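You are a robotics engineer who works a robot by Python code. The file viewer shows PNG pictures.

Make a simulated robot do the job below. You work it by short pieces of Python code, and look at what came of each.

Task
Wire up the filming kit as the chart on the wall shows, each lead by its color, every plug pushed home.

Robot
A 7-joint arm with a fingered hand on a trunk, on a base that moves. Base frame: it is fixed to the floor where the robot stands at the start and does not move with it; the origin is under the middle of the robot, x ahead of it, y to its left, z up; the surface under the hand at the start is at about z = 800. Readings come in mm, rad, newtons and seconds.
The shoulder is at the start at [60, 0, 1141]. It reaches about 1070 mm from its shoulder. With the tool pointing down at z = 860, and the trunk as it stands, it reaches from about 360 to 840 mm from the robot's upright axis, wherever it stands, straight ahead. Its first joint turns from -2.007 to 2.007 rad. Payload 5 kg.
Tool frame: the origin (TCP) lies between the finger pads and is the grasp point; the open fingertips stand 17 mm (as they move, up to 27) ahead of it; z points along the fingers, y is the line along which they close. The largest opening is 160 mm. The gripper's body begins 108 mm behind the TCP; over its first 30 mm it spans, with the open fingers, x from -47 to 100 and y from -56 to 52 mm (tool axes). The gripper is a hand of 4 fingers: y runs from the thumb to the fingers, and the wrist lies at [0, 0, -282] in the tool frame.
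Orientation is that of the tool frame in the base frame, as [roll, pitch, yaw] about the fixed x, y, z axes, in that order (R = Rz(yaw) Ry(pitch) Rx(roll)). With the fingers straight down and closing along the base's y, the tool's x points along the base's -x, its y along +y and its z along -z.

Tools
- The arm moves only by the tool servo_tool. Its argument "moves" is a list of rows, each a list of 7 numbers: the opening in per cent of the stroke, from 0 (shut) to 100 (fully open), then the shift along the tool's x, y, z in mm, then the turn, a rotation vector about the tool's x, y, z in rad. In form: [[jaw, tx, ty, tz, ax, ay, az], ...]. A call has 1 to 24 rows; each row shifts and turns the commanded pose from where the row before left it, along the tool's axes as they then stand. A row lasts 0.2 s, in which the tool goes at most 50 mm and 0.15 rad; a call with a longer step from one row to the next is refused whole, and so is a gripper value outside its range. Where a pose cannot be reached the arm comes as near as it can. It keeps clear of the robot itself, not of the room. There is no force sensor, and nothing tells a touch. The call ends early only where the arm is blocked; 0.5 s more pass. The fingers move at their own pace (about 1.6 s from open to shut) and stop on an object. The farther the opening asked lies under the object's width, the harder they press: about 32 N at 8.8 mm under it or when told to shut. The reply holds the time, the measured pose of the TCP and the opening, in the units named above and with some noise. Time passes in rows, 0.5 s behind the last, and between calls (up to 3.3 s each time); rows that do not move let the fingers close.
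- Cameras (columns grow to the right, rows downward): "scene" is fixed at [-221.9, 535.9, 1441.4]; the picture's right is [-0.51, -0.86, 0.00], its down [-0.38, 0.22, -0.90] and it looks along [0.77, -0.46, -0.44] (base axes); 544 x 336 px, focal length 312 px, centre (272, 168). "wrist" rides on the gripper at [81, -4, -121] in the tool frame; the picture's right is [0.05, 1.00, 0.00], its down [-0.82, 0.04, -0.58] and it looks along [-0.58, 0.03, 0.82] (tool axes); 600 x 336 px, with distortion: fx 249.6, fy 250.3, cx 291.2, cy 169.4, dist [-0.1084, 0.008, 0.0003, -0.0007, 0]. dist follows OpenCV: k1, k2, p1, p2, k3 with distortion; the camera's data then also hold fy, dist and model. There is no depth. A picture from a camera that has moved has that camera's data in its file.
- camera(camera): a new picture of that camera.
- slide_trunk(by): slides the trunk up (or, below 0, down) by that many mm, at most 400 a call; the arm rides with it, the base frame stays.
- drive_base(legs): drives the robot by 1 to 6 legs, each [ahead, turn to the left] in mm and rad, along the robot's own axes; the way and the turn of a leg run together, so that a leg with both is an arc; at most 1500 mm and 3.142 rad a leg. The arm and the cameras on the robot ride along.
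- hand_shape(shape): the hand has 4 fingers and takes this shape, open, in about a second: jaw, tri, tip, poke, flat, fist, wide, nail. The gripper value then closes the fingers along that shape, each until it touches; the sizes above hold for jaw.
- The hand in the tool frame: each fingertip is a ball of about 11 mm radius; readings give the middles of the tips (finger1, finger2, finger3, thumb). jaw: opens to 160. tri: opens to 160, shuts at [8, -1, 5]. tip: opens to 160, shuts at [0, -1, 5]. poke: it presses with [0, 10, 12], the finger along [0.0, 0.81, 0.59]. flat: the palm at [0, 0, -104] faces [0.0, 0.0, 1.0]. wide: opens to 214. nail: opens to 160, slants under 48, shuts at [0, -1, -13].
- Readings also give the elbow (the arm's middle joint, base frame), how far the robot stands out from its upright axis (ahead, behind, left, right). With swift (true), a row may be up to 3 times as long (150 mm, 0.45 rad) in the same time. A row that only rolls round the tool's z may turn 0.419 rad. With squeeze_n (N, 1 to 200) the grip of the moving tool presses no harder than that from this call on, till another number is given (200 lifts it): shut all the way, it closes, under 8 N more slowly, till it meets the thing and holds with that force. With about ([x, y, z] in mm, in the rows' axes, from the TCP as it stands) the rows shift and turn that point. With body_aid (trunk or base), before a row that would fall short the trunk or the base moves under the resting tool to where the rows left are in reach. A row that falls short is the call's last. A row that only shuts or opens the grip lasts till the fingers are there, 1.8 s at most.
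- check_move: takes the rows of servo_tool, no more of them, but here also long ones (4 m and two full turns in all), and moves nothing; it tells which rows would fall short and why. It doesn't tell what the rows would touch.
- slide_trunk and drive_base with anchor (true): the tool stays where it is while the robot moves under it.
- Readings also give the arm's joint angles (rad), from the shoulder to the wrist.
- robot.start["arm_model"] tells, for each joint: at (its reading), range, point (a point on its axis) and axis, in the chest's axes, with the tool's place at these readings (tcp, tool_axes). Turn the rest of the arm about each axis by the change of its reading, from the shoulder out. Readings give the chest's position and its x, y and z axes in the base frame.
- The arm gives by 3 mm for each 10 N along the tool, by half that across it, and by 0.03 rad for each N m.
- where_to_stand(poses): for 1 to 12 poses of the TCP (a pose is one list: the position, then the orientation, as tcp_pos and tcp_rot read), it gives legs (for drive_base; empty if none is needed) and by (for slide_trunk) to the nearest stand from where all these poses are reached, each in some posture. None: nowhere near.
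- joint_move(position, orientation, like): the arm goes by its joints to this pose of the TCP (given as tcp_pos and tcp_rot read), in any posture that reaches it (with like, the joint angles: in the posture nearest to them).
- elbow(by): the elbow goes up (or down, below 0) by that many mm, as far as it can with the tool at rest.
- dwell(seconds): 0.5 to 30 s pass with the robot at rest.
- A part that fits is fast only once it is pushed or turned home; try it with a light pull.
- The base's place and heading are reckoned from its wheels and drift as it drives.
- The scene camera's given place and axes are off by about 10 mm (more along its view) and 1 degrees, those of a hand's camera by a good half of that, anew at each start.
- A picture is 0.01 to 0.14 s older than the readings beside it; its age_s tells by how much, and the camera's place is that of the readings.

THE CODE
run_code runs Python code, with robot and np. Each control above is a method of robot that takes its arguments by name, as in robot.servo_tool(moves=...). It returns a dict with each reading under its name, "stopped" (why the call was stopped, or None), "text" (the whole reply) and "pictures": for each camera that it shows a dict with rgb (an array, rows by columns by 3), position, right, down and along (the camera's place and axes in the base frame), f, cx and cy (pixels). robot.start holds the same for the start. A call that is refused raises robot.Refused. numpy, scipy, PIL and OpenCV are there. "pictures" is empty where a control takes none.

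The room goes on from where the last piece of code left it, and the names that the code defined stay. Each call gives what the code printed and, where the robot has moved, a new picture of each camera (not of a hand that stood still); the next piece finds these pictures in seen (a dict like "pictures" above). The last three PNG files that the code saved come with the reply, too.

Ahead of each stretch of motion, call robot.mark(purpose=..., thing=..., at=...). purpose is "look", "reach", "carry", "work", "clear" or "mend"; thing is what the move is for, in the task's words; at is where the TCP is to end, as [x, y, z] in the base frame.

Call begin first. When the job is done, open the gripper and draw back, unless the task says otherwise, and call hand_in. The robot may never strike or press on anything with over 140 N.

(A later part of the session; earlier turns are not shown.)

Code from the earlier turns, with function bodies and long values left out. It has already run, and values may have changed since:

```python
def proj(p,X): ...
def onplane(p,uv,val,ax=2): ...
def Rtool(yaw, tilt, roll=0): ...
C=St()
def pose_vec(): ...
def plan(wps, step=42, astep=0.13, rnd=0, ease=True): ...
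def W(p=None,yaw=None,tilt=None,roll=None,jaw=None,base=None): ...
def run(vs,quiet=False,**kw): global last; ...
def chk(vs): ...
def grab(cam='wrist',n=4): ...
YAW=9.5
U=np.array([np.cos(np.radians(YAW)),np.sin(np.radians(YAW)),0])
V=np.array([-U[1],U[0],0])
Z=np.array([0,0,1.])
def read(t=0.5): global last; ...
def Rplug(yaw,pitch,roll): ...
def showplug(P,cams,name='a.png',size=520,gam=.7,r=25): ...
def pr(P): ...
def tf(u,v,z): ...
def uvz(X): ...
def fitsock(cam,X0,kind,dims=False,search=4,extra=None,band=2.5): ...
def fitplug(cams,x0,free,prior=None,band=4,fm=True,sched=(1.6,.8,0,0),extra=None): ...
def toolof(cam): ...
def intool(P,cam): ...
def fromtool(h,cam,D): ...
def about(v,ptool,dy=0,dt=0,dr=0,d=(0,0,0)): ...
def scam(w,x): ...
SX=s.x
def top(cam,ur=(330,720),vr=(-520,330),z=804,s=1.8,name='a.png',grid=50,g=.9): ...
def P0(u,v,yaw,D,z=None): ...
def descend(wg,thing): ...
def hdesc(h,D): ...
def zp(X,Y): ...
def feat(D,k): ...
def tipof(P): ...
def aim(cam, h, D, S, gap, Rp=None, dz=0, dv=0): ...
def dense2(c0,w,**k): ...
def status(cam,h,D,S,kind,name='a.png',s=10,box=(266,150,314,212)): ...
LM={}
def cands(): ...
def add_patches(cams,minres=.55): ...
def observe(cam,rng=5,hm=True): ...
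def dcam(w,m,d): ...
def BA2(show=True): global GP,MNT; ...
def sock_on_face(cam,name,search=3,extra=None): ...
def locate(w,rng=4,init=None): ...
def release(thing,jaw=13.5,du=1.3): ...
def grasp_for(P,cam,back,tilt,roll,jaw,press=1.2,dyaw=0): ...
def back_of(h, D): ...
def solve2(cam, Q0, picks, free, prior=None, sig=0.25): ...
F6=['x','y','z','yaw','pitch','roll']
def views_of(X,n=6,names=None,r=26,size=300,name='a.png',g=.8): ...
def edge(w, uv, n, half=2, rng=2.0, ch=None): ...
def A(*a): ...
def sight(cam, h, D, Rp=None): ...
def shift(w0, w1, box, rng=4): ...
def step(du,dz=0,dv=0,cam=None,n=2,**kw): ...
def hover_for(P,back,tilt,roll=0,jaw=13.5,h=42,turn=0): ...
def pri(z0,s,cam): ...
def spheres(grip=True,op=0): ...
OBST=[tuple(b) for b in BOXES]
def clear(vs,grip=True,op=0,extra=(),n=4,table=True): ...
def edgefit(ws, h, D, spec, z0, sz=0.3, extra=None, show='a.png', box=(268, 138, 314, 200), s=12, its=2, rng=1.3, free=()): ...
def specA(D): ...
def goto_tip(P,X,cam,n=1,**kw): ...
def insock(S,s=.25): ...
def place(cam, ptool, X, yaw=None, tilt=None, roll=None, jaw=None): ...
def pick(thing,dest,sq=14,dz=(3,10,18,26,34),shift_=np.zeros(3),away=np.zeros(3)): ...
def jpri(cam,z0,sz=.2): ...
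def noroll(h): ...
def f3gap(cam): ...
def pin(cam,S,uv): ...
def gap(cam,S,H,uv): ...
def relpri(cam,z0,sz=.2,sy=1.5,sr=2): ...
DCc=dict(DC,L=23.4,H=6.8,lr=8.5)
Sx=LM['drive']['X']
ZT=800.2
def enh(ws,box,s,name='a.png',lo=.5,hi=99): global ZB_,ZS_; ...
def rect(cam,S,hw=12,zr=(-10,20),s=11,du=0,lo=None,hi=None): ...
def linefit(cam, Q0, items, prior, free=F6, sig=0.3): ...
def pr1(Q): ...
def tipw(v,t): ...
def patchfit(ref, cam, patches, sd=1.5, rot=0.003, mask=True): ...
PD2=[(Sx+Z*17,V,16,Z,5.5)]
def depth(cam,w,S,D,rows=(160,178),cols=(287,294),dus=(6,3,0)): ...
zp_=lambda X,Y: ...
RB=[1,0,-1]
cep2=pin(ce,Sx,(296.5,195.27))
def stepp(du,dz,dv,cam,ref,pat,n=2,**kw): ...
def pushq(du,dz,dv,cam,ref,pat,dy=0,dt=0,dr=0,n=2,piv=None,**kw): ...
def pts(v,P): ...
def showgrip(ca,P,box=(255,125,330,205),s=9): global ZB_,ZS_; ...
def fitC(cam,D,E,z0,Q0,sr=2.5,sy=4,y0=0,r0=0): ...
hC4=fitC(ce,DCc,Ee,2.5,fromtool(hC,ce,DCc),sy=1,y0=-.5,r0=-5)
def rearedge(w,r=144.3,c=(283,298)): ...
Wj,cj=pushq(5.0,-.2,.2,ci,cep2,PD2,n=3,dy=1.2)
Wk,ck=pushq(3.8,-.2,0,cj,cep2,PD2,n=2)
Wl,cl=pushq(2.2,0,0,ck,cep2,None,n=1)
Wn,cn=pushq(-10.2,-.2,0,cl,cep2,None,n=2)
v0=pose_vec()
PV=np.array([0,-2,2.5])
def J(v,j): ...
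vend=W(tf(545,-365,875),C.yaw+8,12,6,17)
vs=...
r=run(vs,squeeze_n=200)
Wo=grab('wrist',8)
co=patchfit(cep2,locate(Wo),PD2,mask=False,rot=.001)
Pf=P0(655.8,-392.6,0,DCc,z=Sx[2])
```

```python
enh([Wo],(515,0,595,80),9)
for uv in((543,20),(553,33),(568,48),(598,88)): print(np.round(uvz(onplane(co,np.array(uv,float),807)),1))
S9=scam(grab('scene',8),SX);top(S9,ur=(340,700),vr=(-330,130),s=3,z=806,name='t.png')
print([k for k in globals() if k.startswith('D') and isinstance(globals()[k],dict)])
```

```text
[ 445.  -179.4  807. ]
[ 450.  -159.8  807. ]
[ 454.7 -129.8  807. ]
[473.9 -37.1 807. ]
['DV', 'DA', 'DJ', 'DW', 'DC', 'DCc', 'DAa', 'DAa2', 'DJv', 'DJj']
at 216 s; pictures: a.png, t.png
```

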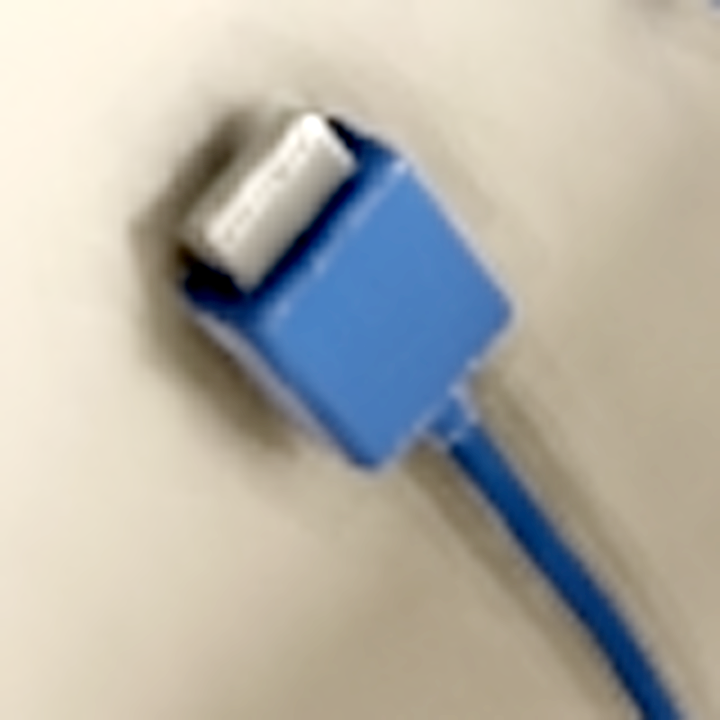

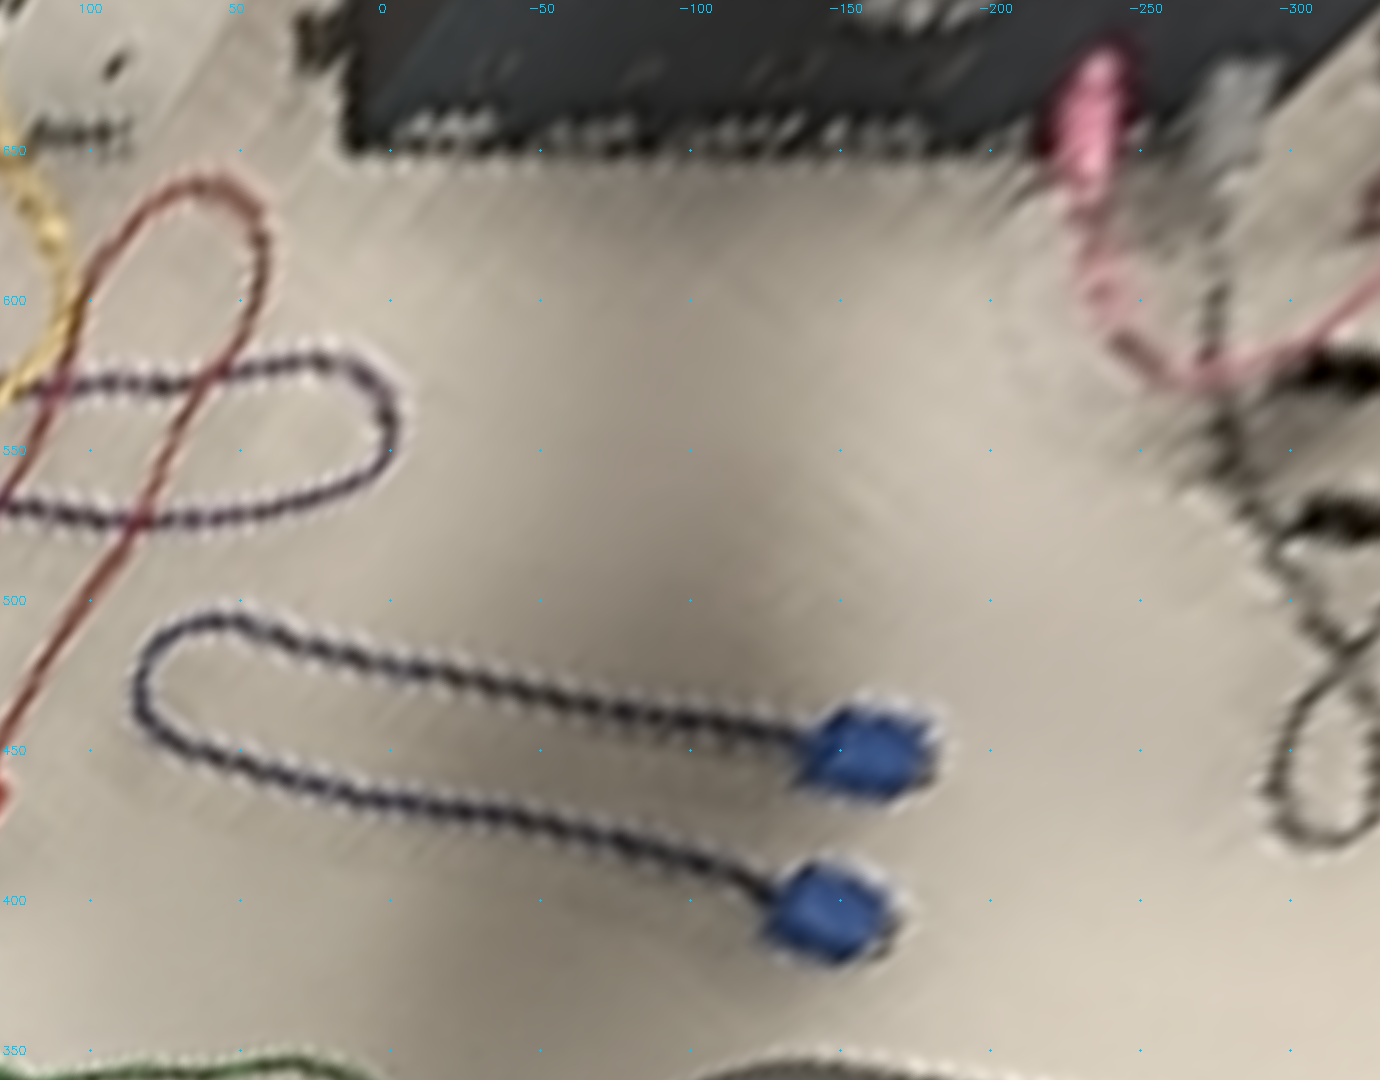

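```python
ZB_,ZS_=(515,0,595,80),9
DH={'L':30,'W':22,'H':11,'l':7.5,'w':14,'h':4.5,'r':1.2}
Q=P0(447,-172,-100,DH)
def prH(Q): return [(Q['z']-ZT-Q['H']/2)/.05,(Q['h']-4.5)/.3]
Pb=solve2(co,Q,[('frR',zp(405,160),(1,1)),('frL',zp(262,325),(1,1)),('reR',zp(516,310),(1,1)),('reL',zp(372,472),(1,1)),('tipR',zp(318,112),(1,1)),('tipL',zp(205,238),(1,1))]+[],['x','y','z','yaw','L','W','l','w'],prH,sig=.4)
print({k:round(float(Pb[k]),1) for k in 'L W H l w h'.split()},uvz(Pb['pos']),Pb['yaw']-YAW,Pb['rms'])
Pb2=fitplug([co],Pb,['x','y','z','yaw','L','W','H','l','w'],prior=lambda Q:[(Q['z']-ZT-Q['H']/2)/.05],sched=(.8,0,0))
print({k:round(float(Pb2[k]),1) for k in 'L W H l w h'.split()},uvz(Pb2['pos']),Pb2['yaw']-YAW,Pb2['rms'],Pb2['sd']);showplug(Pb2,[co],'a.png',size=700,r=32)
vh=hover_for(Pb2,6,3,0,20,h=42,turn=9);vh[3]+=360*round((-90-vh[3])/360);print(np.round(uvz(vh[:3])),vh[3:])
vs=plan([W(tf(490,-290,895),C.yaw+60,4,1,20),W(tf(460,-190,885),vh[3]-50,3,0,20),vh],step=42,astep=.145,rnd=25);print(len(vs));clear(vs,grip=False,op=12);r=chk(vs)
```

```text
{'L': 27.7, 'W': 19.7, 'H': 11.0, 'l': 9.4, 'w': 14.0, 'h': 4.5} [ 446.15 -171.37  805.7 ] -103.57926976979921 0.2870391249780226
{'L': 28.5, 'W': 18.8, 'H': 12.2, 'l': 4.5, 'w': 13.3, 'h': 4.5} [ 445.72 -173.99  806.29] -104.31442088211061 0.8237017928954016 {'x': 0.05, 'y': 0.17, 'z': 0.1, 'yaw': 0.17, 'L': 0.19, 'W': 0.09, 'H': 0.19, 'l': 0.15, 'w': 0.12}
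[ 453. -152.  844.] [-85.81   3.     0.    20.  ]
33
clearance: []
every row is in reach
fingertips at the last pose, as now bent (base frame): [[594.0, -36.0, 858.0], [496.0, -73.0, 857.0], [599.0, -95.0, 861.0], [446.0, -77.0, 859.0]]
at 216 s; pictures: scene, wrist, a.png
```

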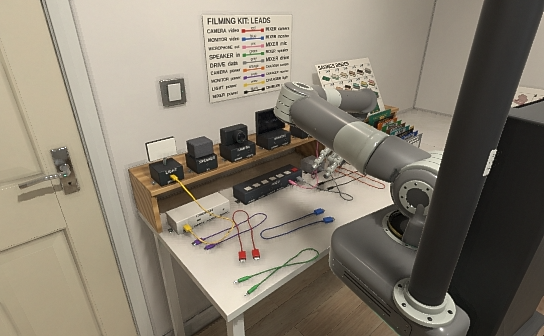

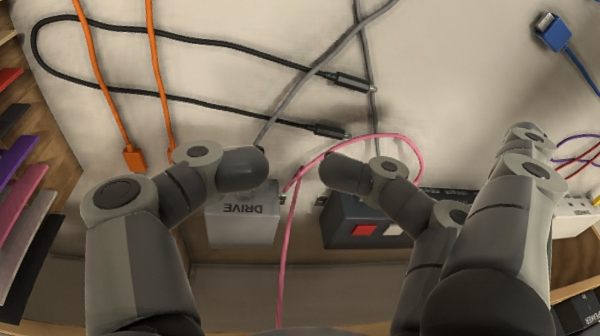

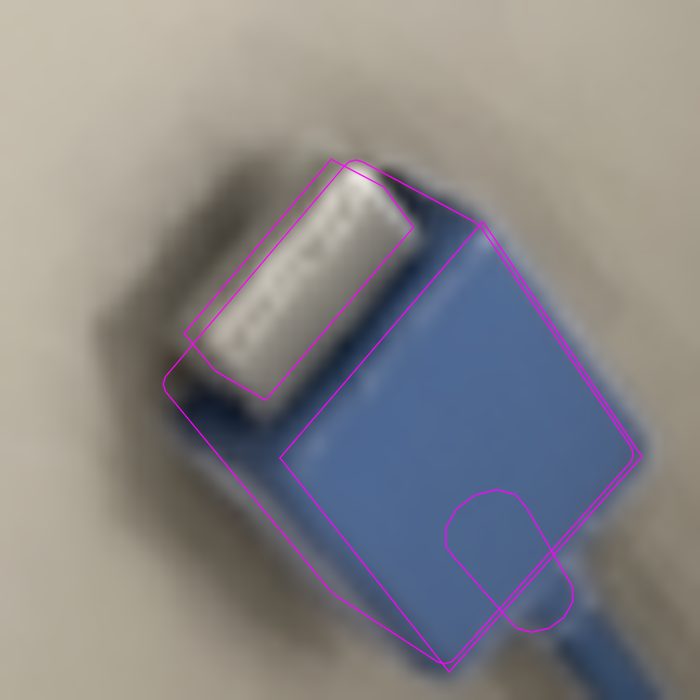

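```python
DH={'L':28,'W':20,'H':10.5,'l':9,'w':14,'h':4.5,'r':1.2}
vh=hover_for(Pb,6,1,-.7,19,h=40,turn=9);vh[3]+=360*round((-90-vh[3])/360)
vs=plan([W(tf(490,-290,895),C.yaw+60,4,1,19),W(tf(460,-190,885),vh[3]-50,2,0,19),vh],step=42,astep=.145,rnd=25)
robot.mark(purpose='reach',thing='blue lead, HDMI plug',at=list((vh[:3]-Z*40).round()))
r=run(vs);print(r['fingertips'],r['joint angles']);Wm=grab('wrist',8);cm=locate(Wm);print(cm['n'],uvz(toolof(cm)[0]-C.p));enh([Wm],(255,70,335,160),10)
```

```text
t 223.1 tcp [471.2, -73.8, 843.4] err [-0.33 -0.13  1.2 ] roterr(mrad) [-4.  1.  4.] w 29.0 stop None
[[29.7, 125.3, -14.8], [0.0, 25.2, -10.8], [-30.3, 124.4, -14.5], [0.0, -27.4, -14.1]] [-0.314, 0.553, -0.531, 2.211, 0.374, 0.586, -0.859]
2 [ 0.3  -0.13  1.04]
at 223 s; pictures: scene, wrist, a.png
```

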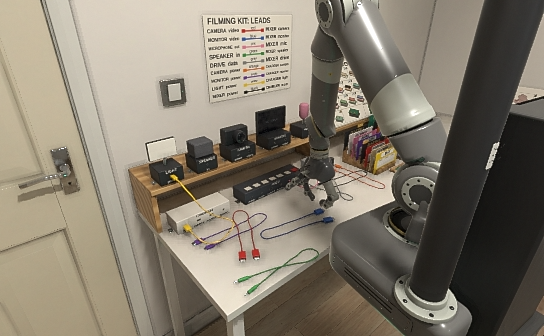

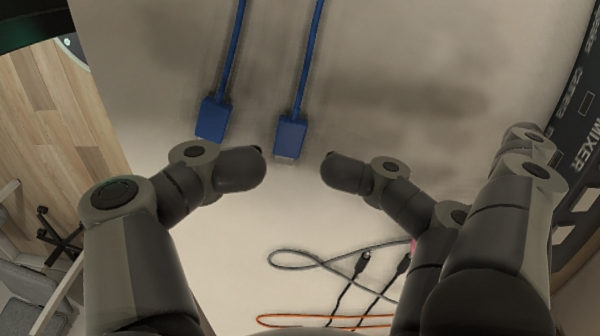

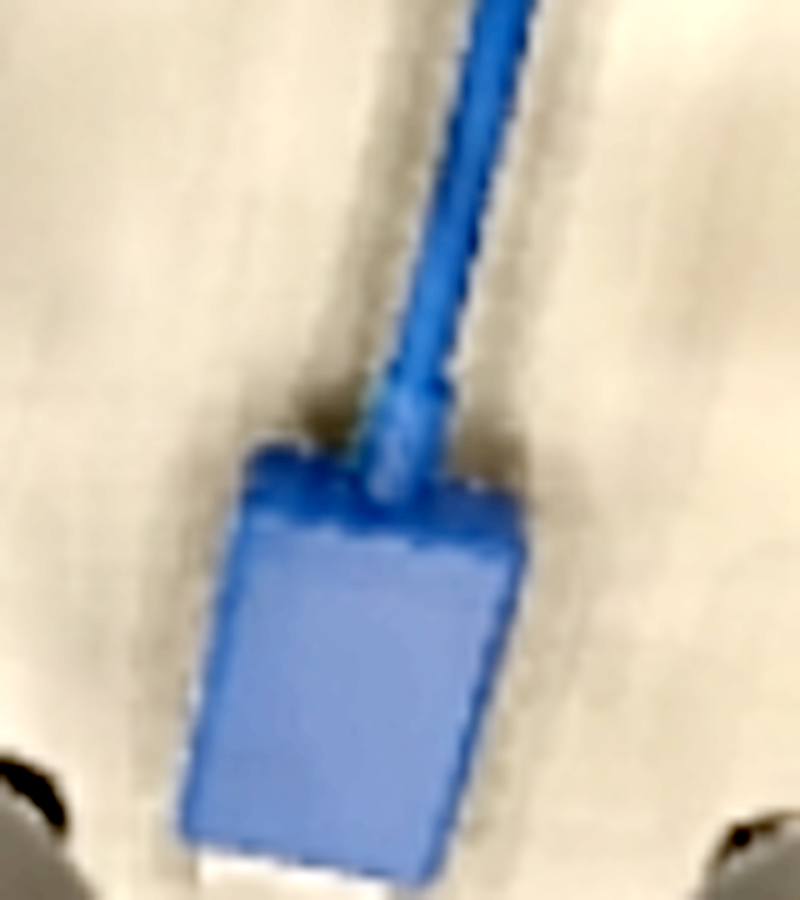

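```python
Q=dict(Pb);Q.update(DH);Q['z']=ZT+5.25
Pb=fitplug([cm],Q,['x','y','z','yaw','L','W','H','l','w'],prior=lambda Q:[(Q['z']-ZT-Q['H']/2)/.05,(Q['w']-14)/.3,(Q['l']-9)/1])
print({k:round(float(Pb[k]),1) for k in 'L W H l w h'.split()},uvz(Pb['pos']),Pb['yaw']-YAW,Pb['rms'],Pb['sd']);showplug(Pb,[cm,co],'a.png',size=650,r=32)
enh([Wm],(545,50,600,250),5,'b.png')
```

```text
{'L': 27.9, 'W': 19.7, 'H': 11.4, 'l': 9.0, 'w': 14.1, 'h': 4.5} [ 446.5  -170.66  805.88] -102.72087891751072 0.4974520738978691 {'x': 0.06, 'y': 0.22, 'z': 0.17, 'yaw': 0.18, 'L': 0.16, 'W': 0.09, 'H': 0.33, 'l': 0.27, 'w': 0.25}
at 223 s; pictures: a.png, b.png
```

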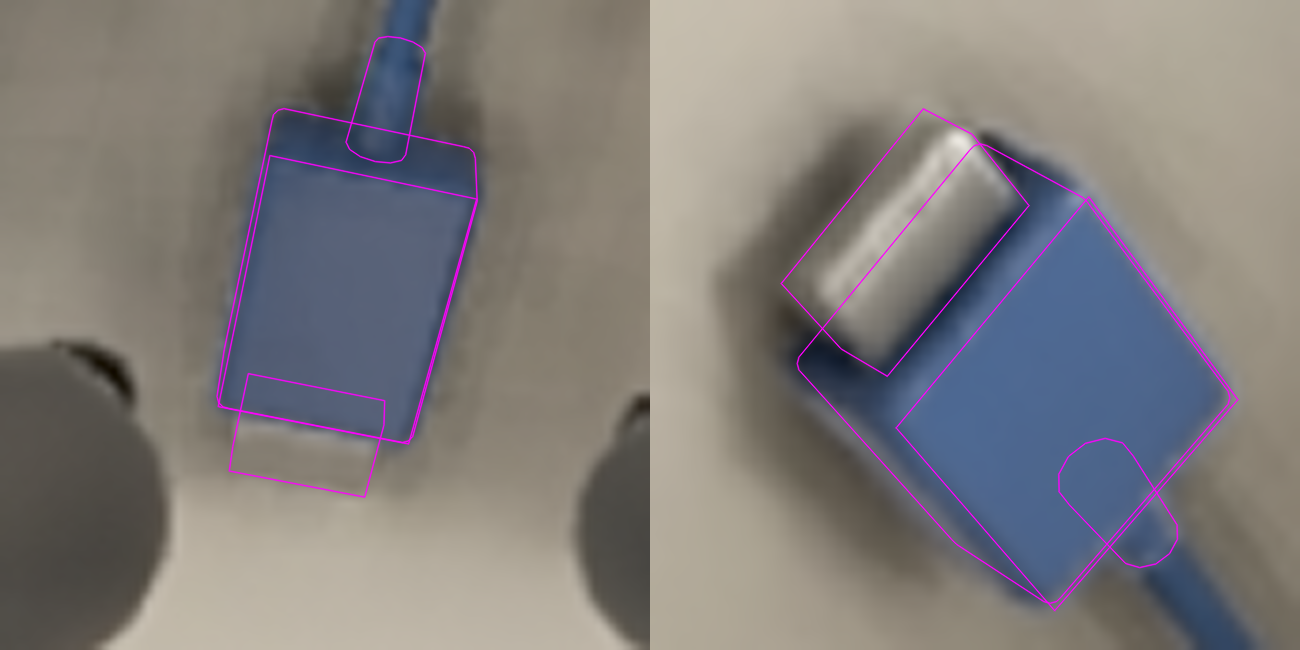

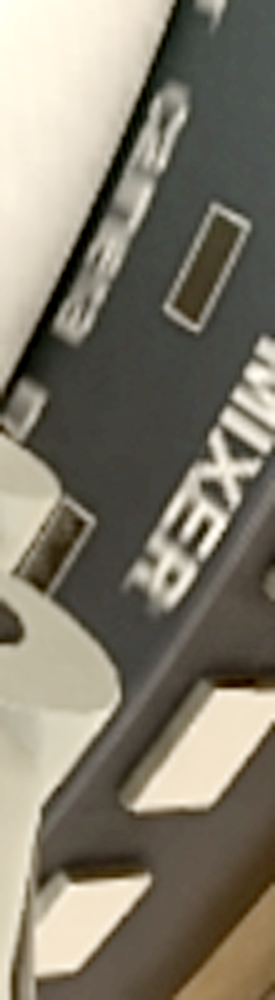

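```python
DH.update(L=27.9,W=19.9,H=11.1,l=7);Pb['l']=7
wg=grasp_for(Pb,cm,5.3,-1,-.5,19,press=-.2,dyaw=11);print(np.round(uvz(wg[:3]),1),wg[3:])
Wa=descend(wg,'blue lead, HDMI plug');ca=dense2(cm,Wa);print(ca['q'],ca['dev'],uvz(toolof(ca)[0]))
Pa=fitplug([ca],Pb,['x','y','yaw'],sched=(1.6,.8,0));print(uvz(Pa['pos']-Pb['pos']),Pa['yaw']-Pb['yaw']);showgrip(ca,Pa,box=(245,120,340,225),s=7)
```

```text
[ 452.8 -148.5  801.1] [-82.22  -1.    -0.5   19.  ]
t 224.4 tcp [471.2, -72.1, 803.0] err [ 0.05 -0.35  1.91] roterr(mrad) [ 1.  5. -1.] w 29.0 stop None
[[29.7, 125.3, -14.8], [0.0, 25.2, -10.8], [-30.3, 124.4, -14.5], [0.0, -27.4, -14.1]]
0.8683319091796875 [0.47 0.58 2.3 ] [ 453.62 -148.1   804.42]
[0.8  1.11 0.  ] -0.10317203800136099
front [-21.62  -5.61  -1.74] tip [-28.5   -6.93  -1.84] rel yaw -10.9 pitch 0.8 roll 1.3
rear [ 5.74 -0.36 -1.35]
at 224 s; pictures: scene, wrist, a.png
```

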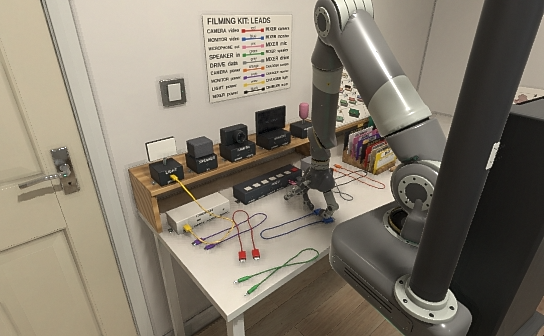

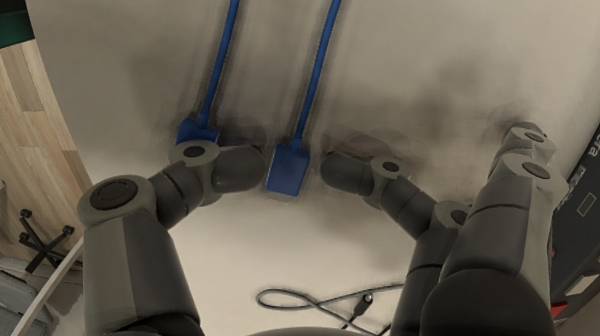

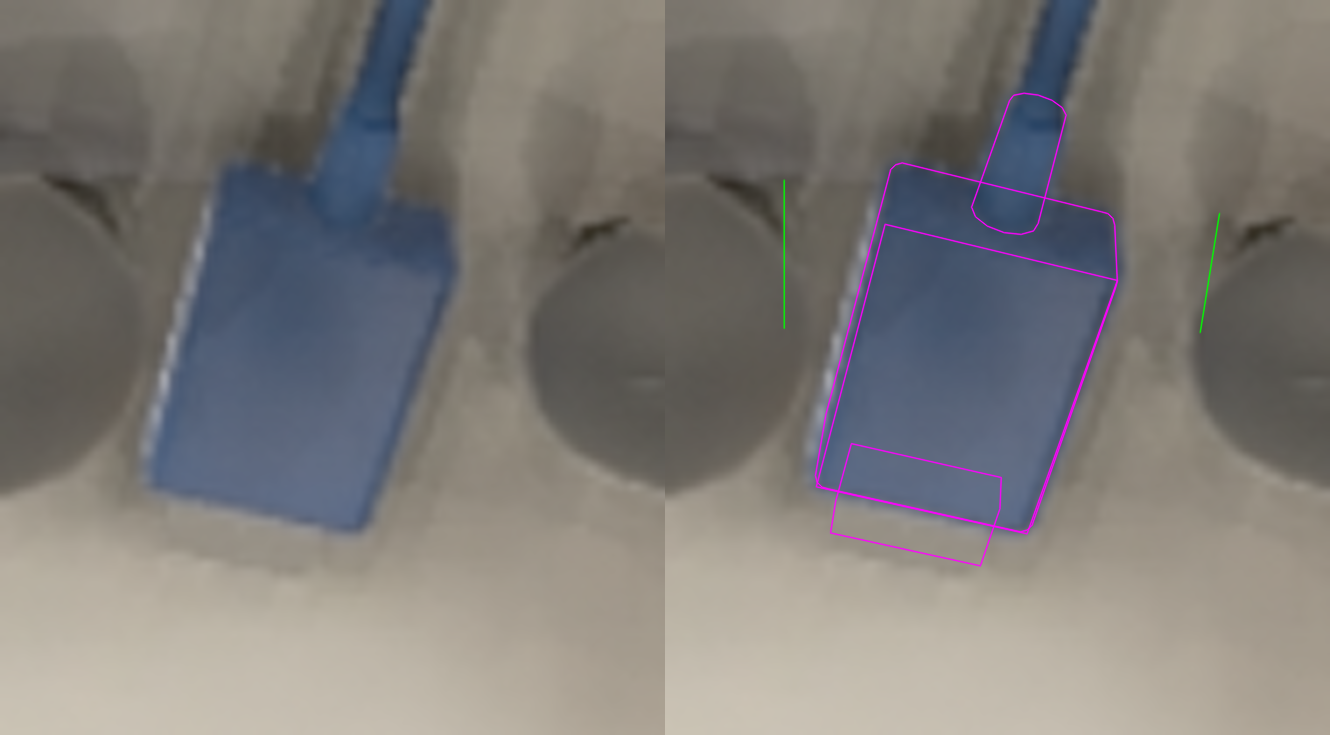

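```python
S_=LM['mixmon']['X'];p=C.p-Z*1.0
r=run([W(p,roll=-1.2),W(p,roll=-1.2,jaw=0),W(p,roll=-1.2,jaw=0)],quiet=True,squeeze_n=18);print('closed',r['gripper_width'],r['fingertips'],np.round(np.array(r['tcp_pos'])-C.p,1));Wb=grab('wrist',2)
robot.mark(purpose='carry',thing='blue lead, HDMI plug to MIXER monitor',at=list(tf(620,-160,821).round()))
y0=C.yaw
r=run([W(p+Z*3),W(p+Z*10),W(p+Z*20+U*3,y0+2),W(p+Z*30+U*12,y0+7,roll=0),W(p+Z*38+U*25,y0+14,roll=0)]);print(r['fingertips'])
We=grab('wrist',6);enh([Wb,We],(250,125,335,215),8)
```

```text
closed 16.0 [[29.7, 119.5, -9.8], [-0.4, 16.3, -12.1], [-29.5, 119.8, -9.4], [0.9, -22.7, -13.5]] [0.9 0.3 3.1]
t 227.7 tcp [496.3, -67.6, 838.0] err [ 0.49  0.02 -0.09] roterr(mrad) [ 1. -0.  2.] w 11.9 stop None
[[30.0, 108.8, -2.4], [-0.1, 15.0, -12.3], [-29.9, 106.9, -2.1], [0.0, -20.9, -12.9]]
at 228 s; pictures: scene, wrist, a.png
```

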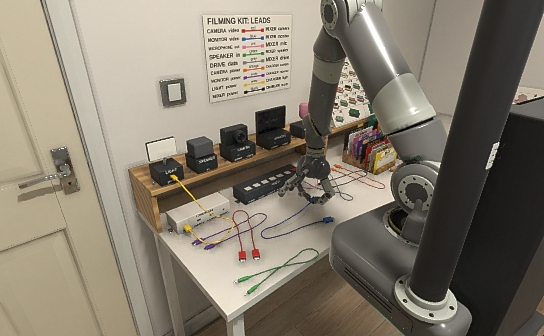

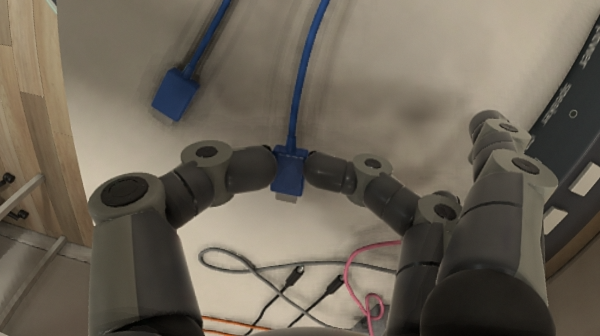

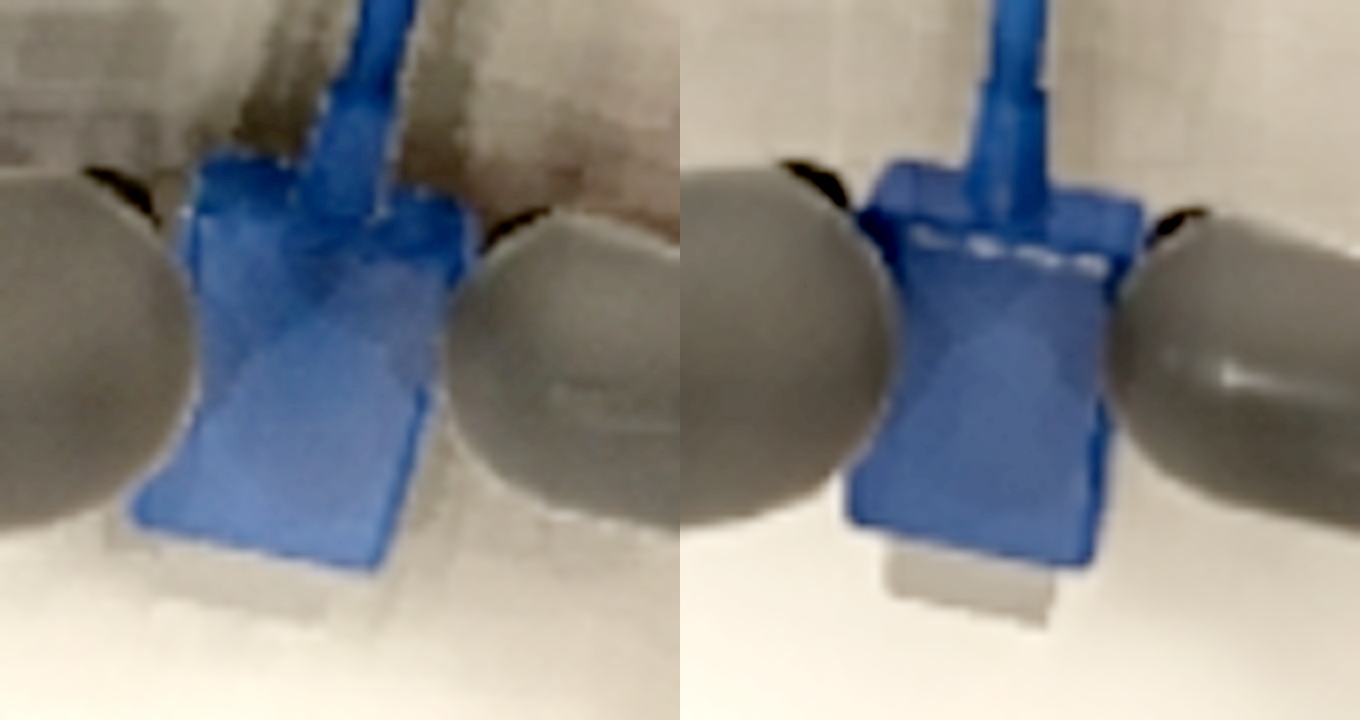

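```python
ce=locate(We);print(ce['n'])
Q=fromtool(intool(Pa,ca),ce,Pb);Q['yaw']+=9;Q['roll']+=10
Pe=solve2(ce,Q,[('frR',zp(848,522),(1,1)),('frL',zp(1090,568),(1,1)),('reL',zp(1140,268),(1,1)),('rear',zp(1005,248),(0,1)),('rbR',zp(892,162),(1,1)),('rbL',zp(1140,202),(1,1)),('tipR',zp(885,592),(1,1)),('tipL',zp(1047,626),(1,1))],F6+['l','w'],pri(-1.8,.3,ce),sig=.4)
hH=intool(Pe,ce);hdesc(hH,Pe);print(Pe['rms'],Pe['sd'],Pe['l'],Pe['w'],back_of(hH,Pe))
Pe2=fitplug([ce],Pe,F6+['l','w','H','W','L'],prior=lambda Q:pri(-1.8,.3,ce)(Q)+[(Q['L']-27.9)/.3],sched=(.8,0,0));hH=intool(Pe2,ce);hdesc(hH,Pe2);print({k:round(float(Pe2[k]),1) for k in 'L W H l w h'.split()},Pe2['sd'])
showplug(Pe2,[ce],'a.png',size=700,r=28)
```

```text
1
front [-22.21  -2.38  -1.36] tip [-30.88  -2.6   -1.29] rel yaw -1.5 pitch -0.4 roll 7.1
0.5127040476134311 {'x': 0.14, 'y': 0.21, 'z': 0.38, 'yaw': 0.38, 'pitch': 0.75, 'roll': 0.95, 'l': 0.43, 'w': 0.37} 8.668020319935003 13.393642346232117 (np.float64(5.576231428660492), np.float64(10.452842566746051))
front [-21.48  -2.39  -3.85] tip [-28.62  -2.48  -4.41] rel yaw -0.7 pitch 4.5 roll 12.5
{'L': 28.0, 'W': 19.1, 'H': 8.8, 'l': 7.2, 'w': 13.2, 'h': 4.5} {'x': 0.12, 'y': 0.26, 'z': 0.41, 'yaw': 0.11, 'pitch': 0.92, 'roll': 0.43, 'l': 0.21, 'w': 0.16, 'H': 0.3, 'W': 0.09, 'L': 0.21}
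at 228 s; pictures: a.png
```

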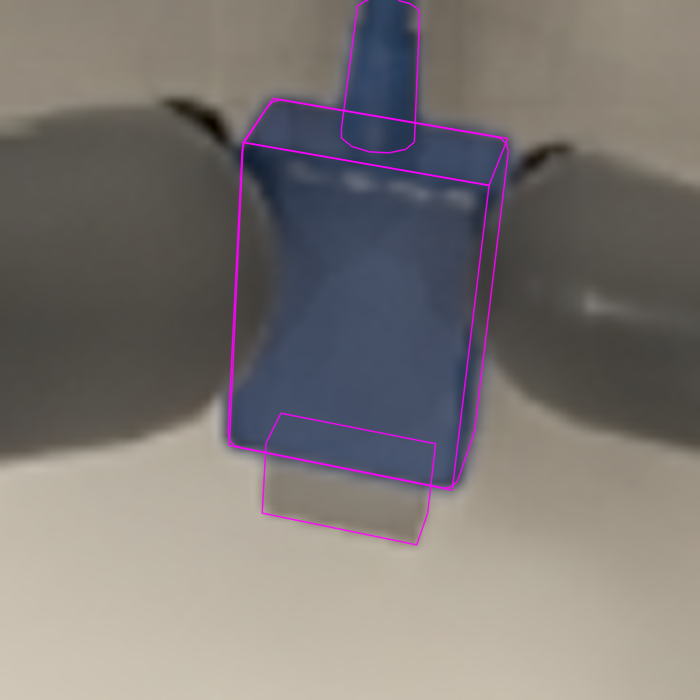

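```python
print(last['fingertips'])
vc=W(np.r_[C.p[:2],807.3],C.yaw,0,8)
robot.mark(purpose='mend',thing='blue lead, HDMI plug: set down to grip it level',at=list(vc[:3].round()))
vs=[W(np.r_[C.p[:2],828],roll=3),W(np.r_[C.p[:2],816],roll=7),W(vc[:3]+Z*2.5,base=vc),vc]
r=run(vs);r=run([W(jaw=15.5),W(jaw=15.5)],squeeze_n=200);print(r['fingertips'])
Wa=grab('wrist',6);ca=locate(Wa);print(ca['n'],uvz(toolof(ca)[0]))
Q=fromtool(hH,ca,DH);Q.update(z=ZT+5.55,pitch=0,roll=0)
Pa=fitplug([ca],Q,['x','y','yaw']);print(uvz(Pa['pos']),Pa['yaw']-C.yaw,Pa['rms']);showgrip(ca,Pa,box=(245,120,340,225),s=7)
```

```text
[[30.0, 108.8, -2.4], [-0.1, 15.0, -12.3], [-29.9, 106.9, -2.1], [0.0, -20.9, -12.9]]
t 228.8 tcp [495.9, -66.6, 808.4] err [0.09 1.02 1.1 ] roterr(mrad) [-1. -2.  0.] w 10.8 stop None
t 230.3 tcp [495.8, -67.5, 808.0] err [-0.01  0.12  0.7 ] roterr(mrad) [-1. -1.  0.] w 25.0 stop None
[[30.8, 124.3, -13.7], [-0.5, 23.5, -10.9], [-30.7, 125.7, -14.6], [0.0, -25.8, -13.2]]
1 [ 478.08 -148.73  808.52]
[ 477.65 -172.48  805.75] -5.111962548183769 0.5072507006931158
front [-23.12  -5.79   1.98] tip [-30.1   -6.41   1.89] rel yaw -5.0 pitch 0.7 roll -7.9
rear [ 4.67 -3.34  2.34]
at 230 s; pictures: scene, wrist, a.png
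```

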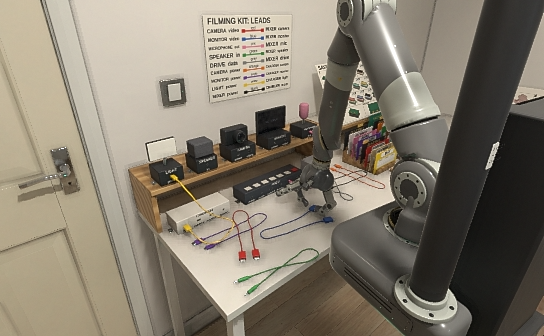

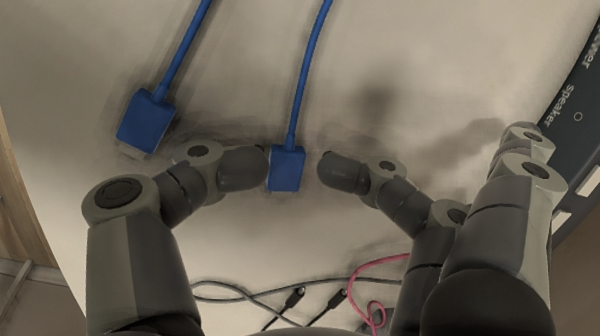

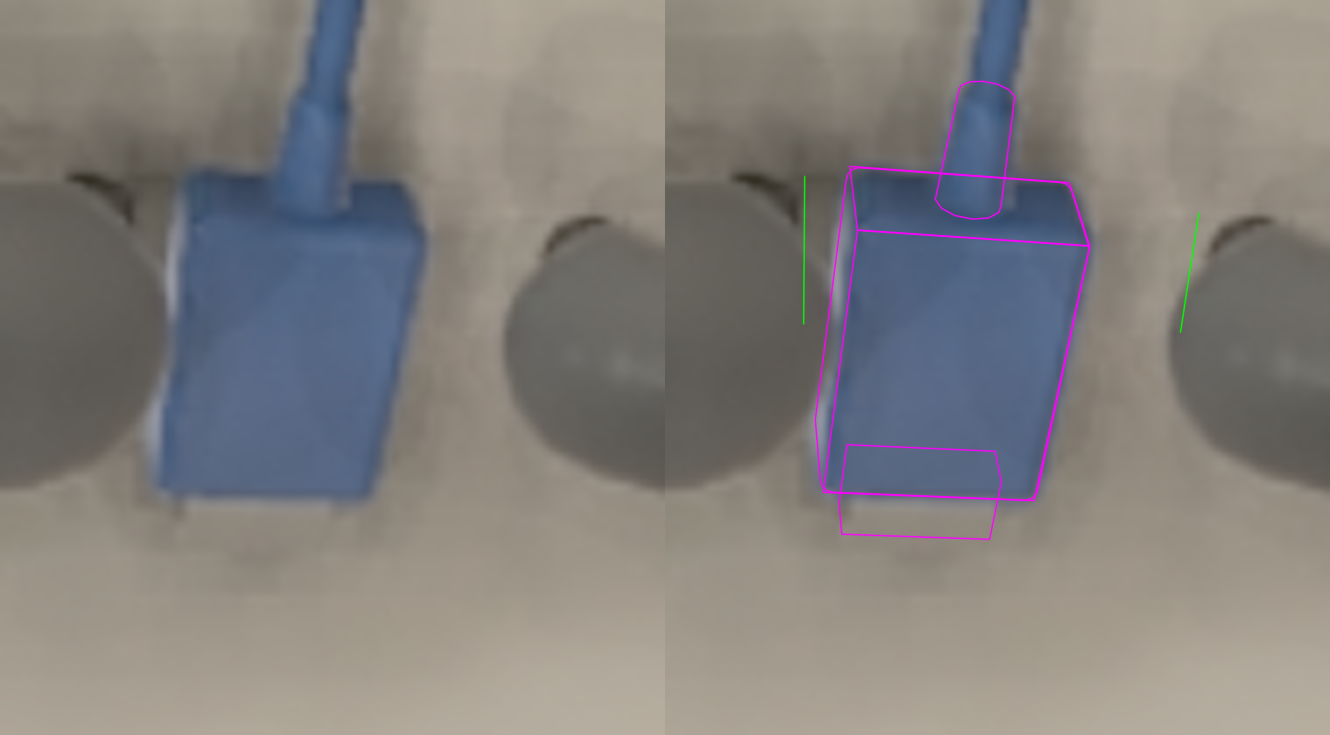

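```python
def grasp_z(P,cam,back,tilt,roll,jaw,z,dyaw=0):
    g=P['pos']-(P['L']-back)*P['R'][:,0];yaw=P['yaw']+dyaw;yaw+=360*round((C.yaw-yaw)/360);R=Rtool(yaw,tilt,roll)
    p=np.r_[g[:2]-(R@[0,-1.7,-.3])[:2],z];off=toolof(cam)[0]-cam['cmd'][:3];return W(p-off*[1,1,.8],yaw,tilt,roll,jaw)
wg=grasp_z(Pa,ca,2.8,6,2,15.5,807.2,dyaw=1);print(np.round(uvz(wg[:3]),1),wg[3:])
robot.mark(purpose='reach',thing='blue lead, HDMI plug',at=list(wg[:3].round()))
r=run([(pose_vec()+wg)/2,wg,wg,J(wg,0),J(wg,0)],quiet=True,squeeze_n=18);print('closed',r['gripper_width'],r['fingertips'],np.round(np.array(r['tcp_pos'])-C.p,1));Wb=grab('wrist',2)
p=C.p.copy();y0=C.yaw
robot.mark(purpose='carry',thing='blue lead, HDMI plug to MIXER monitor',at=list(tf(620,-165,825).round()))
r=run([W(p+Z*3),W(p+Z*10),W(p+Z*20+U*3,y0+3),W(p+Z*29+U*11,y0+9),W(p+Z*35+U*22,y0+16)]);print(r['fingertips'])
We=grab('wrist',6);enh([Wb,We],(250,125,335,215),8)
```

```text
[ 476.  -147.2  806.2] [-72.33   6.     2.    15.5 ]
closed 11.2 [[29.8, 115.8, -7.8], [-0.5, 15.1, -10.8], [-30.1, 117.3, -8.3], [-0.7, -20.9, -14.0]] [-0.1  0.1  0.7]
t 234.2 tcp [516.1, -63.2, 840.6] err [ 0.65 -0.25 -0.62] roterr(mrad) [ 4. -1.  2.] w 9.3 stop None
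[[31.3, 94.9, 3.3], [-0.5, 15.1, -10.8], [-30.5, 96.0, 3.5], [-0.1, -21.1, -13.0]]
at 234 s; pictures: scene, wrist, a.png
```

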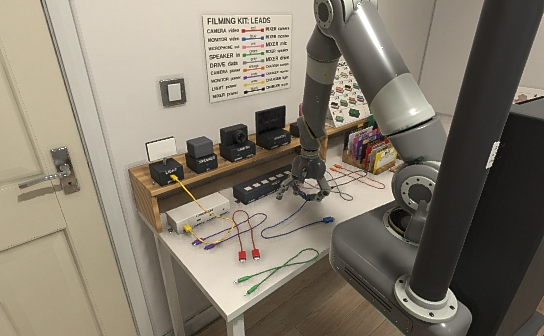

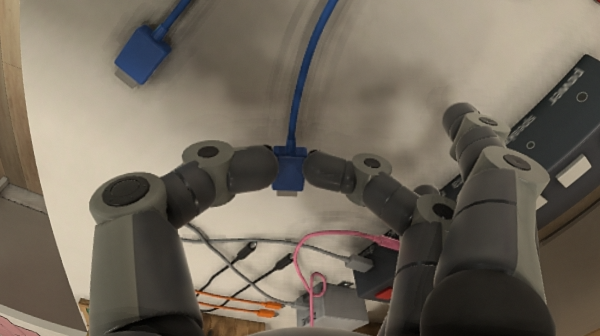

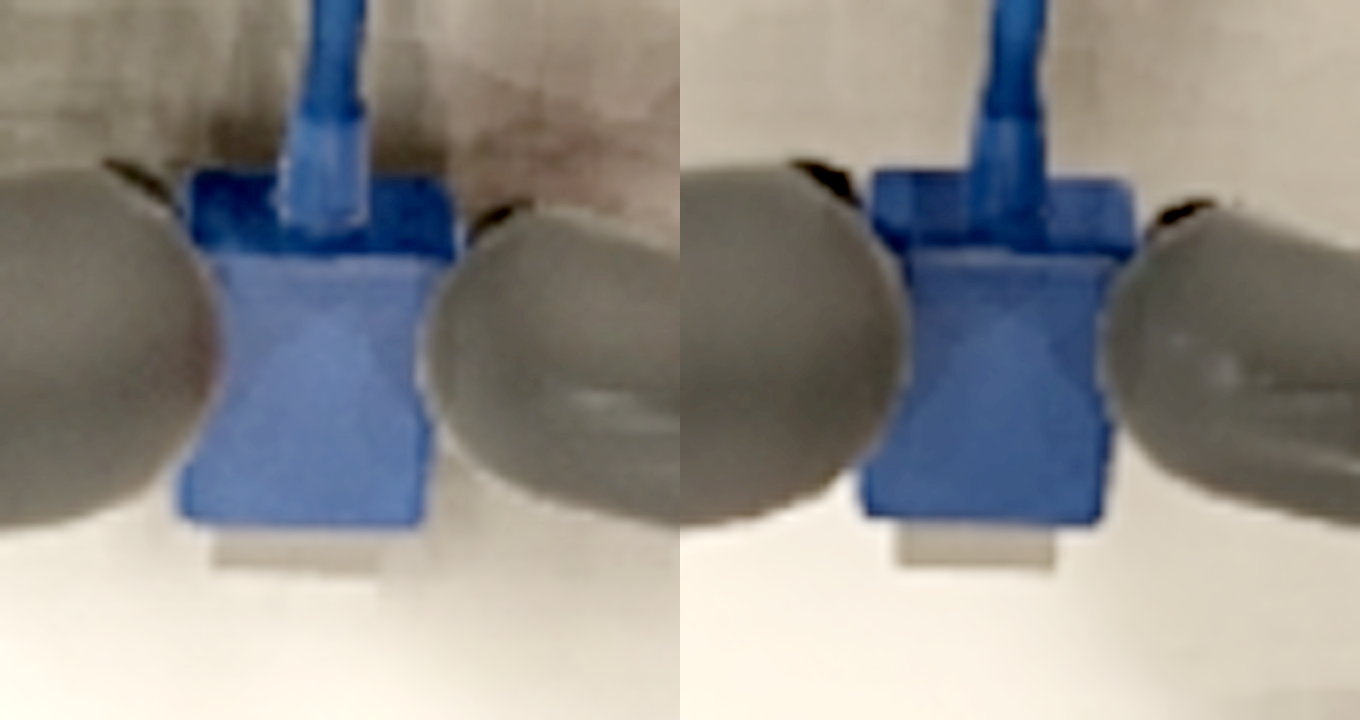

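```python
ce=locate(We)
Q=fromtool(intool(Pa,ca),ce,DH);Q['yaw']+=4;Q['roll']=0
def fitflat(cam,Q,z0,free=(),sched=(1.6,.8,0,0),extra=None):
    P=fitplug([cam],Q,F6+list(free),prior=lambda q:pri(z0,.2,cam)(q)+[(q[k]-Q[k])/.3 for k in free if k not in('l','w')]+(extra(q) if extra else []),sched=sched);h=intool(P,cam);hdesc(h,P);print({k:round(float(P[k]),2) for k in 'L W H l w h'.split()},P['sd'],'rms %.2f'%P['rms']);return P,h
Pe,hH=fitflat(ce,Q,2.3,['l','w','W','H']);showplug(Pe,[ce],'a.png',size=600,r=28)
vt=W(tf(597,-168,836),YAW+8,6,2)
vs=plan([W(tf(545,-150,846),-18,6,2),vt],step=30,astep=.12,rnd=20);clear(vs,op=2);print(len(vs))
r=run(vs);print(r['fingertips']);Wf=grab('wrist',10);cf=locate(Wf);print(cf['n'],cf['sd'],uvz(toolof(cf)[0]-C.p))
_=status(cf,hH,Pe,S_,'H',name='b.png',s=8,box=(255,130,325,235))
```

```text
front [-24.32  -2.18   4.81] tip [-32.54  -2.22   5.61] rel yaw -0.3 pitch -5.5 roll -2.0
{'L': 27.9, 'W': 19.65, 'H': 10.82, 'l': 8.25, 'w': 13.74, 'h': 4.5} {'x': 0.12, 'y': 0.14, 'z': 0.29, 'yaw': 0.13, 'pitch': 0.61, 'roll': 0.36, 'l': 0.25, 'w': 0.15, 'W': 0.08, 'H': 0.21} rms 0.51
clearance: [(18.4, 'thk1', 'box12', 'row', 11.0), (19.5, 'th', 'box12', 'row', 11.0), (19.6, 'f1', 'box9', 'row', 11.0)]
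12
t 237.1 tcp [617.3, -66.8, 836.4] err [0.76 0.36 0.4 ] roterr(mrad) [ 2. -1.  2.] w 9.3 stop None
[[31.3, 94.9, 3.3], [-0.5, 15.1, -10.8], [-30.1, 95.2, 5.9], [-0.1, -21.1, -13.0]]
6 [0.48 0.23 0.36] [ 0.22 -0.06  0.21]
tip - socket (u,v,z) [-25.82  -3.68  10.18] yaw 7.7 pitch 0.5 roll 0.1
at 237 s; pictures: scene, wrist, a.png, b.png
```

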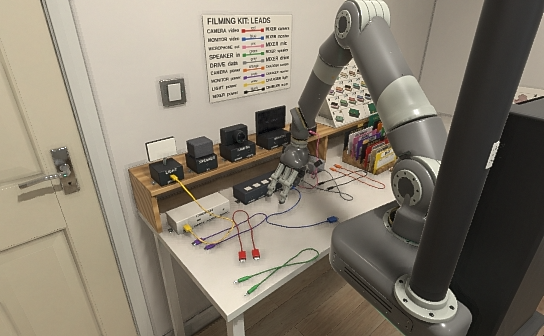

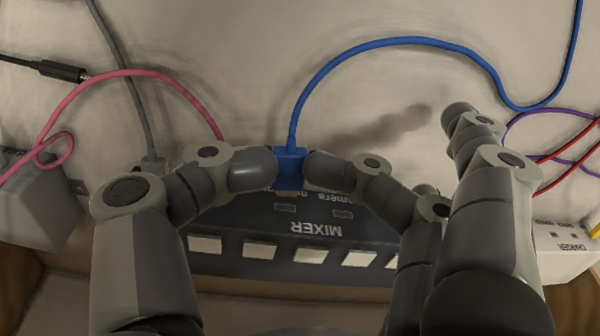

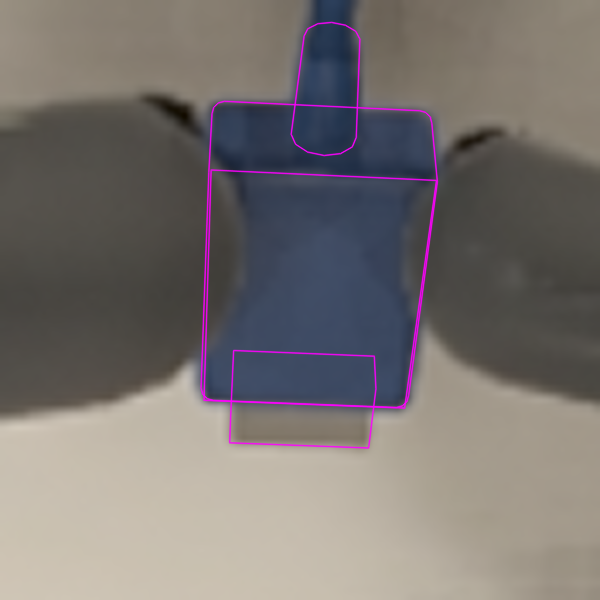

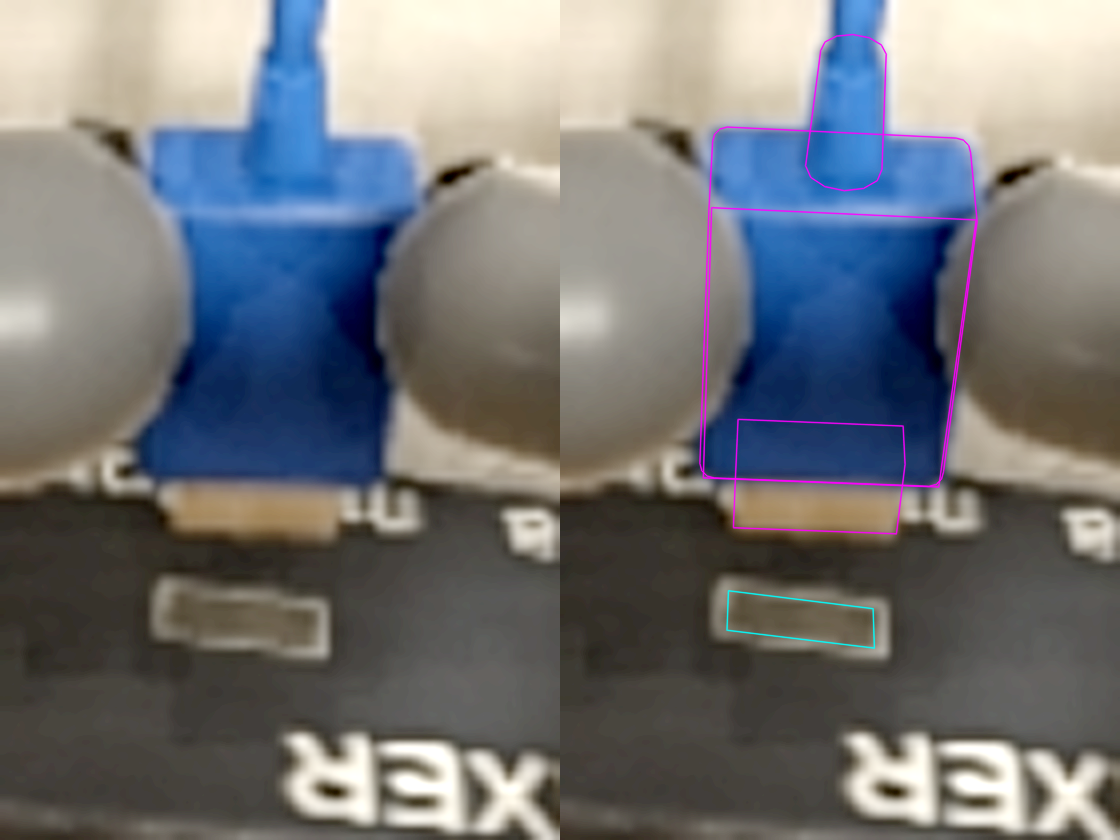

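```python
DHb={k:float(Pe[k]) for k in 'L W H l w h r'.split()}
print(edge(Wf,(280,196.3),(0,1),2,1.5,RB),edge(Wf,(292,196.8),(0,1),2,1.5,RB),edge(Wf,(276,192),(1,0),1,1.5,RB),edge(Wf,(297,192),(1,0),1,1.5,RB),'model',[proj(cf,(lambda P:P['pos']+P['R']@np.array(feat(P,k)))(fromtool(hH,cf,DHb))) for k in('tipR','tipL')])
TIP=hH[0]+hH[1][:,0]*DHb['l'];off=toolof(cf)[0]-C.p
for yw in(5,6,7,8):
    vt=aim(cf,hH,DHb,S_,-4,Rplug(YAW+yw,0,0));print(yw,np.round(vt[3:6]-[YAW,0,0],1),'f3',np.round(uvz(tipw(vt,np.array([-30,95.2,5.5]))+off),1),'f1',np.round(uvz(tipw(vt,np.array([30,95,4]))+off),1));clear([W(vt[:3]+off,base=vt)],op=2)
print(uvz(sight(cf,hH,DHb,Rplug(YAW+6.5,0,0))))
```

```text
[280.   195.95] [292.   196.35] [275.75 192.  ] [296.95 192.  ] model [array([276.18, 195.47]), array([296.56, 196.23])]
5 [5.3 5.5 1.9] f3 [648.4 -64.9 826.9] f1 [588.8 -70.4 822.6]
clearance: [(-3.7, 'f3', 'box0', 'row', 0.0), (-2.0, 'f3k1', 'box0', 'row', 0.0), (3.8, 'thk1', 'box12', 'row', 0.0), (10.0, 'f1', 'box9', 'row', 0.0)]
6 [6.3 5.5 1.9] f3 [646.8 -65.  826.9] f1 [587.3 -71.6 822.6]
clearance: [(-2.0, 'f3', 'box0', 'row', 0.0), (-0.7, 'f3k1', 'box0', 'row', 0.0), (3.8, 'thk1', 'box12', 'row', 0.0), (10.0, 'f1', 'box9', 'row', 0.0)]
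7 [7.3 5.5 1.9] f3 [645.1 -65.2 826.9] f1 [585.7 -72.8 822.6]
clearance: [(-0.3, 'f3', 'box0', 'row', 0.0), (0.5, 'f3k1', 'box0', 'row', 0.0), (3.8, 'thk1', 'box12', 'row', 0.0), (10.0, 'f1', 'box9', 'row', 0.0)]
8 [8.3 5.5 1.9] f3 [643.4 -65.4 826.9] f1 [584.1 -74.1 822.6]
clearance: [(1.3, 'f3', 'box0', 'row', 0.0), (1.9, 'f3k1', 'box0', 'row', 0.0), (3.8, 'thk1', 'box12', 'row', 0.0), (10.0, 'f1', 'box9', 'row', 0.0)]
[ 0.71  0.12 -0.69]
at 237 s; pictures: none, as the robot has not moved
```

```python
DHb['l']=8.5;TIP=hH[0]+hH[1][:,0]*DHb['l']
fs=fitsock(cf,S_,'H',search=1.5);print(fs['x'],fs['r2']);cfp=pin(cf,S_,fs['uv'])
RpH=Rplug(YAW+7,0,0);sv=uvz(sight(cfp,hH,DHb,RpH))
vs=[aim(cfp,hH,DHb,S_,g,RpH,dz=dz,dv=-g*sv[1]/sv[0]) for g,dz in((14,8),(4.5,3.6))]
r=run(vs);Wg=grab('wrist',10);cg=dense2(cfp,Wg);print(cg['q'],cg['dev'])
PM=[(tf(656,-131,839),V,18,Z,5.5),(tf(656,-114.1,823.8),V,10,Z,5)]
c=patchfit(cfp,cg,PM,mask=False,rot=.001,sd=.8);print(c['ncc'],c['dev']);cg=c if min(c['ncc'])>.8 else cg
def img_err(cam,h,D,S):
    # where the tip would meet the face if it went on along the line of sight: (v, z) from the socket's centre
    P=fromtool(h,cam,D);t=tipof(P);d=t-cam['position'];X=t+d*((S-t)@U)/(d@U);e=uvz(X-S);print('gap %.1f  sight error v %.2f z %.2f'%((S-t)@U,e[1],e[2]),'slope',np.round(uvz(d)[1:]/uvz(d)[0],2));return (S-t)@U,e[1],e[2],uvz(d)/uvz(d)[0]
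g,ev,ez,sl=img_err(cg,hH,DHb,S_);_=status(cg,hH,DHb,S_,'H',s=10,box=(262,140,318,220))
```

```text
[ 0.14 -0.04] 0.8347565988224228
pin [ 0.03 -0.14  0.01]
t 238.0 tcp [636.3, -60.5, 830.8] err [-0.55  0.41  1.11] roterr(mrad) [-2. -0.  4.] w 9.3 stop None
0.9828048944473267 [-0.67 -0.04  0.36]
[0.95, 0.77] [ 0.35 -0.   -0.54]
gap 5.2  sight error v -0.26 z -1.27 slope [ 0.19 -0.98]
tip - socket (u,v,z) [-5.16 -1.23  3.8 ] yaw 7.3 pitch -0.3 roll -0.1
at 238 s; pictures: scene, wrist, a.png
```

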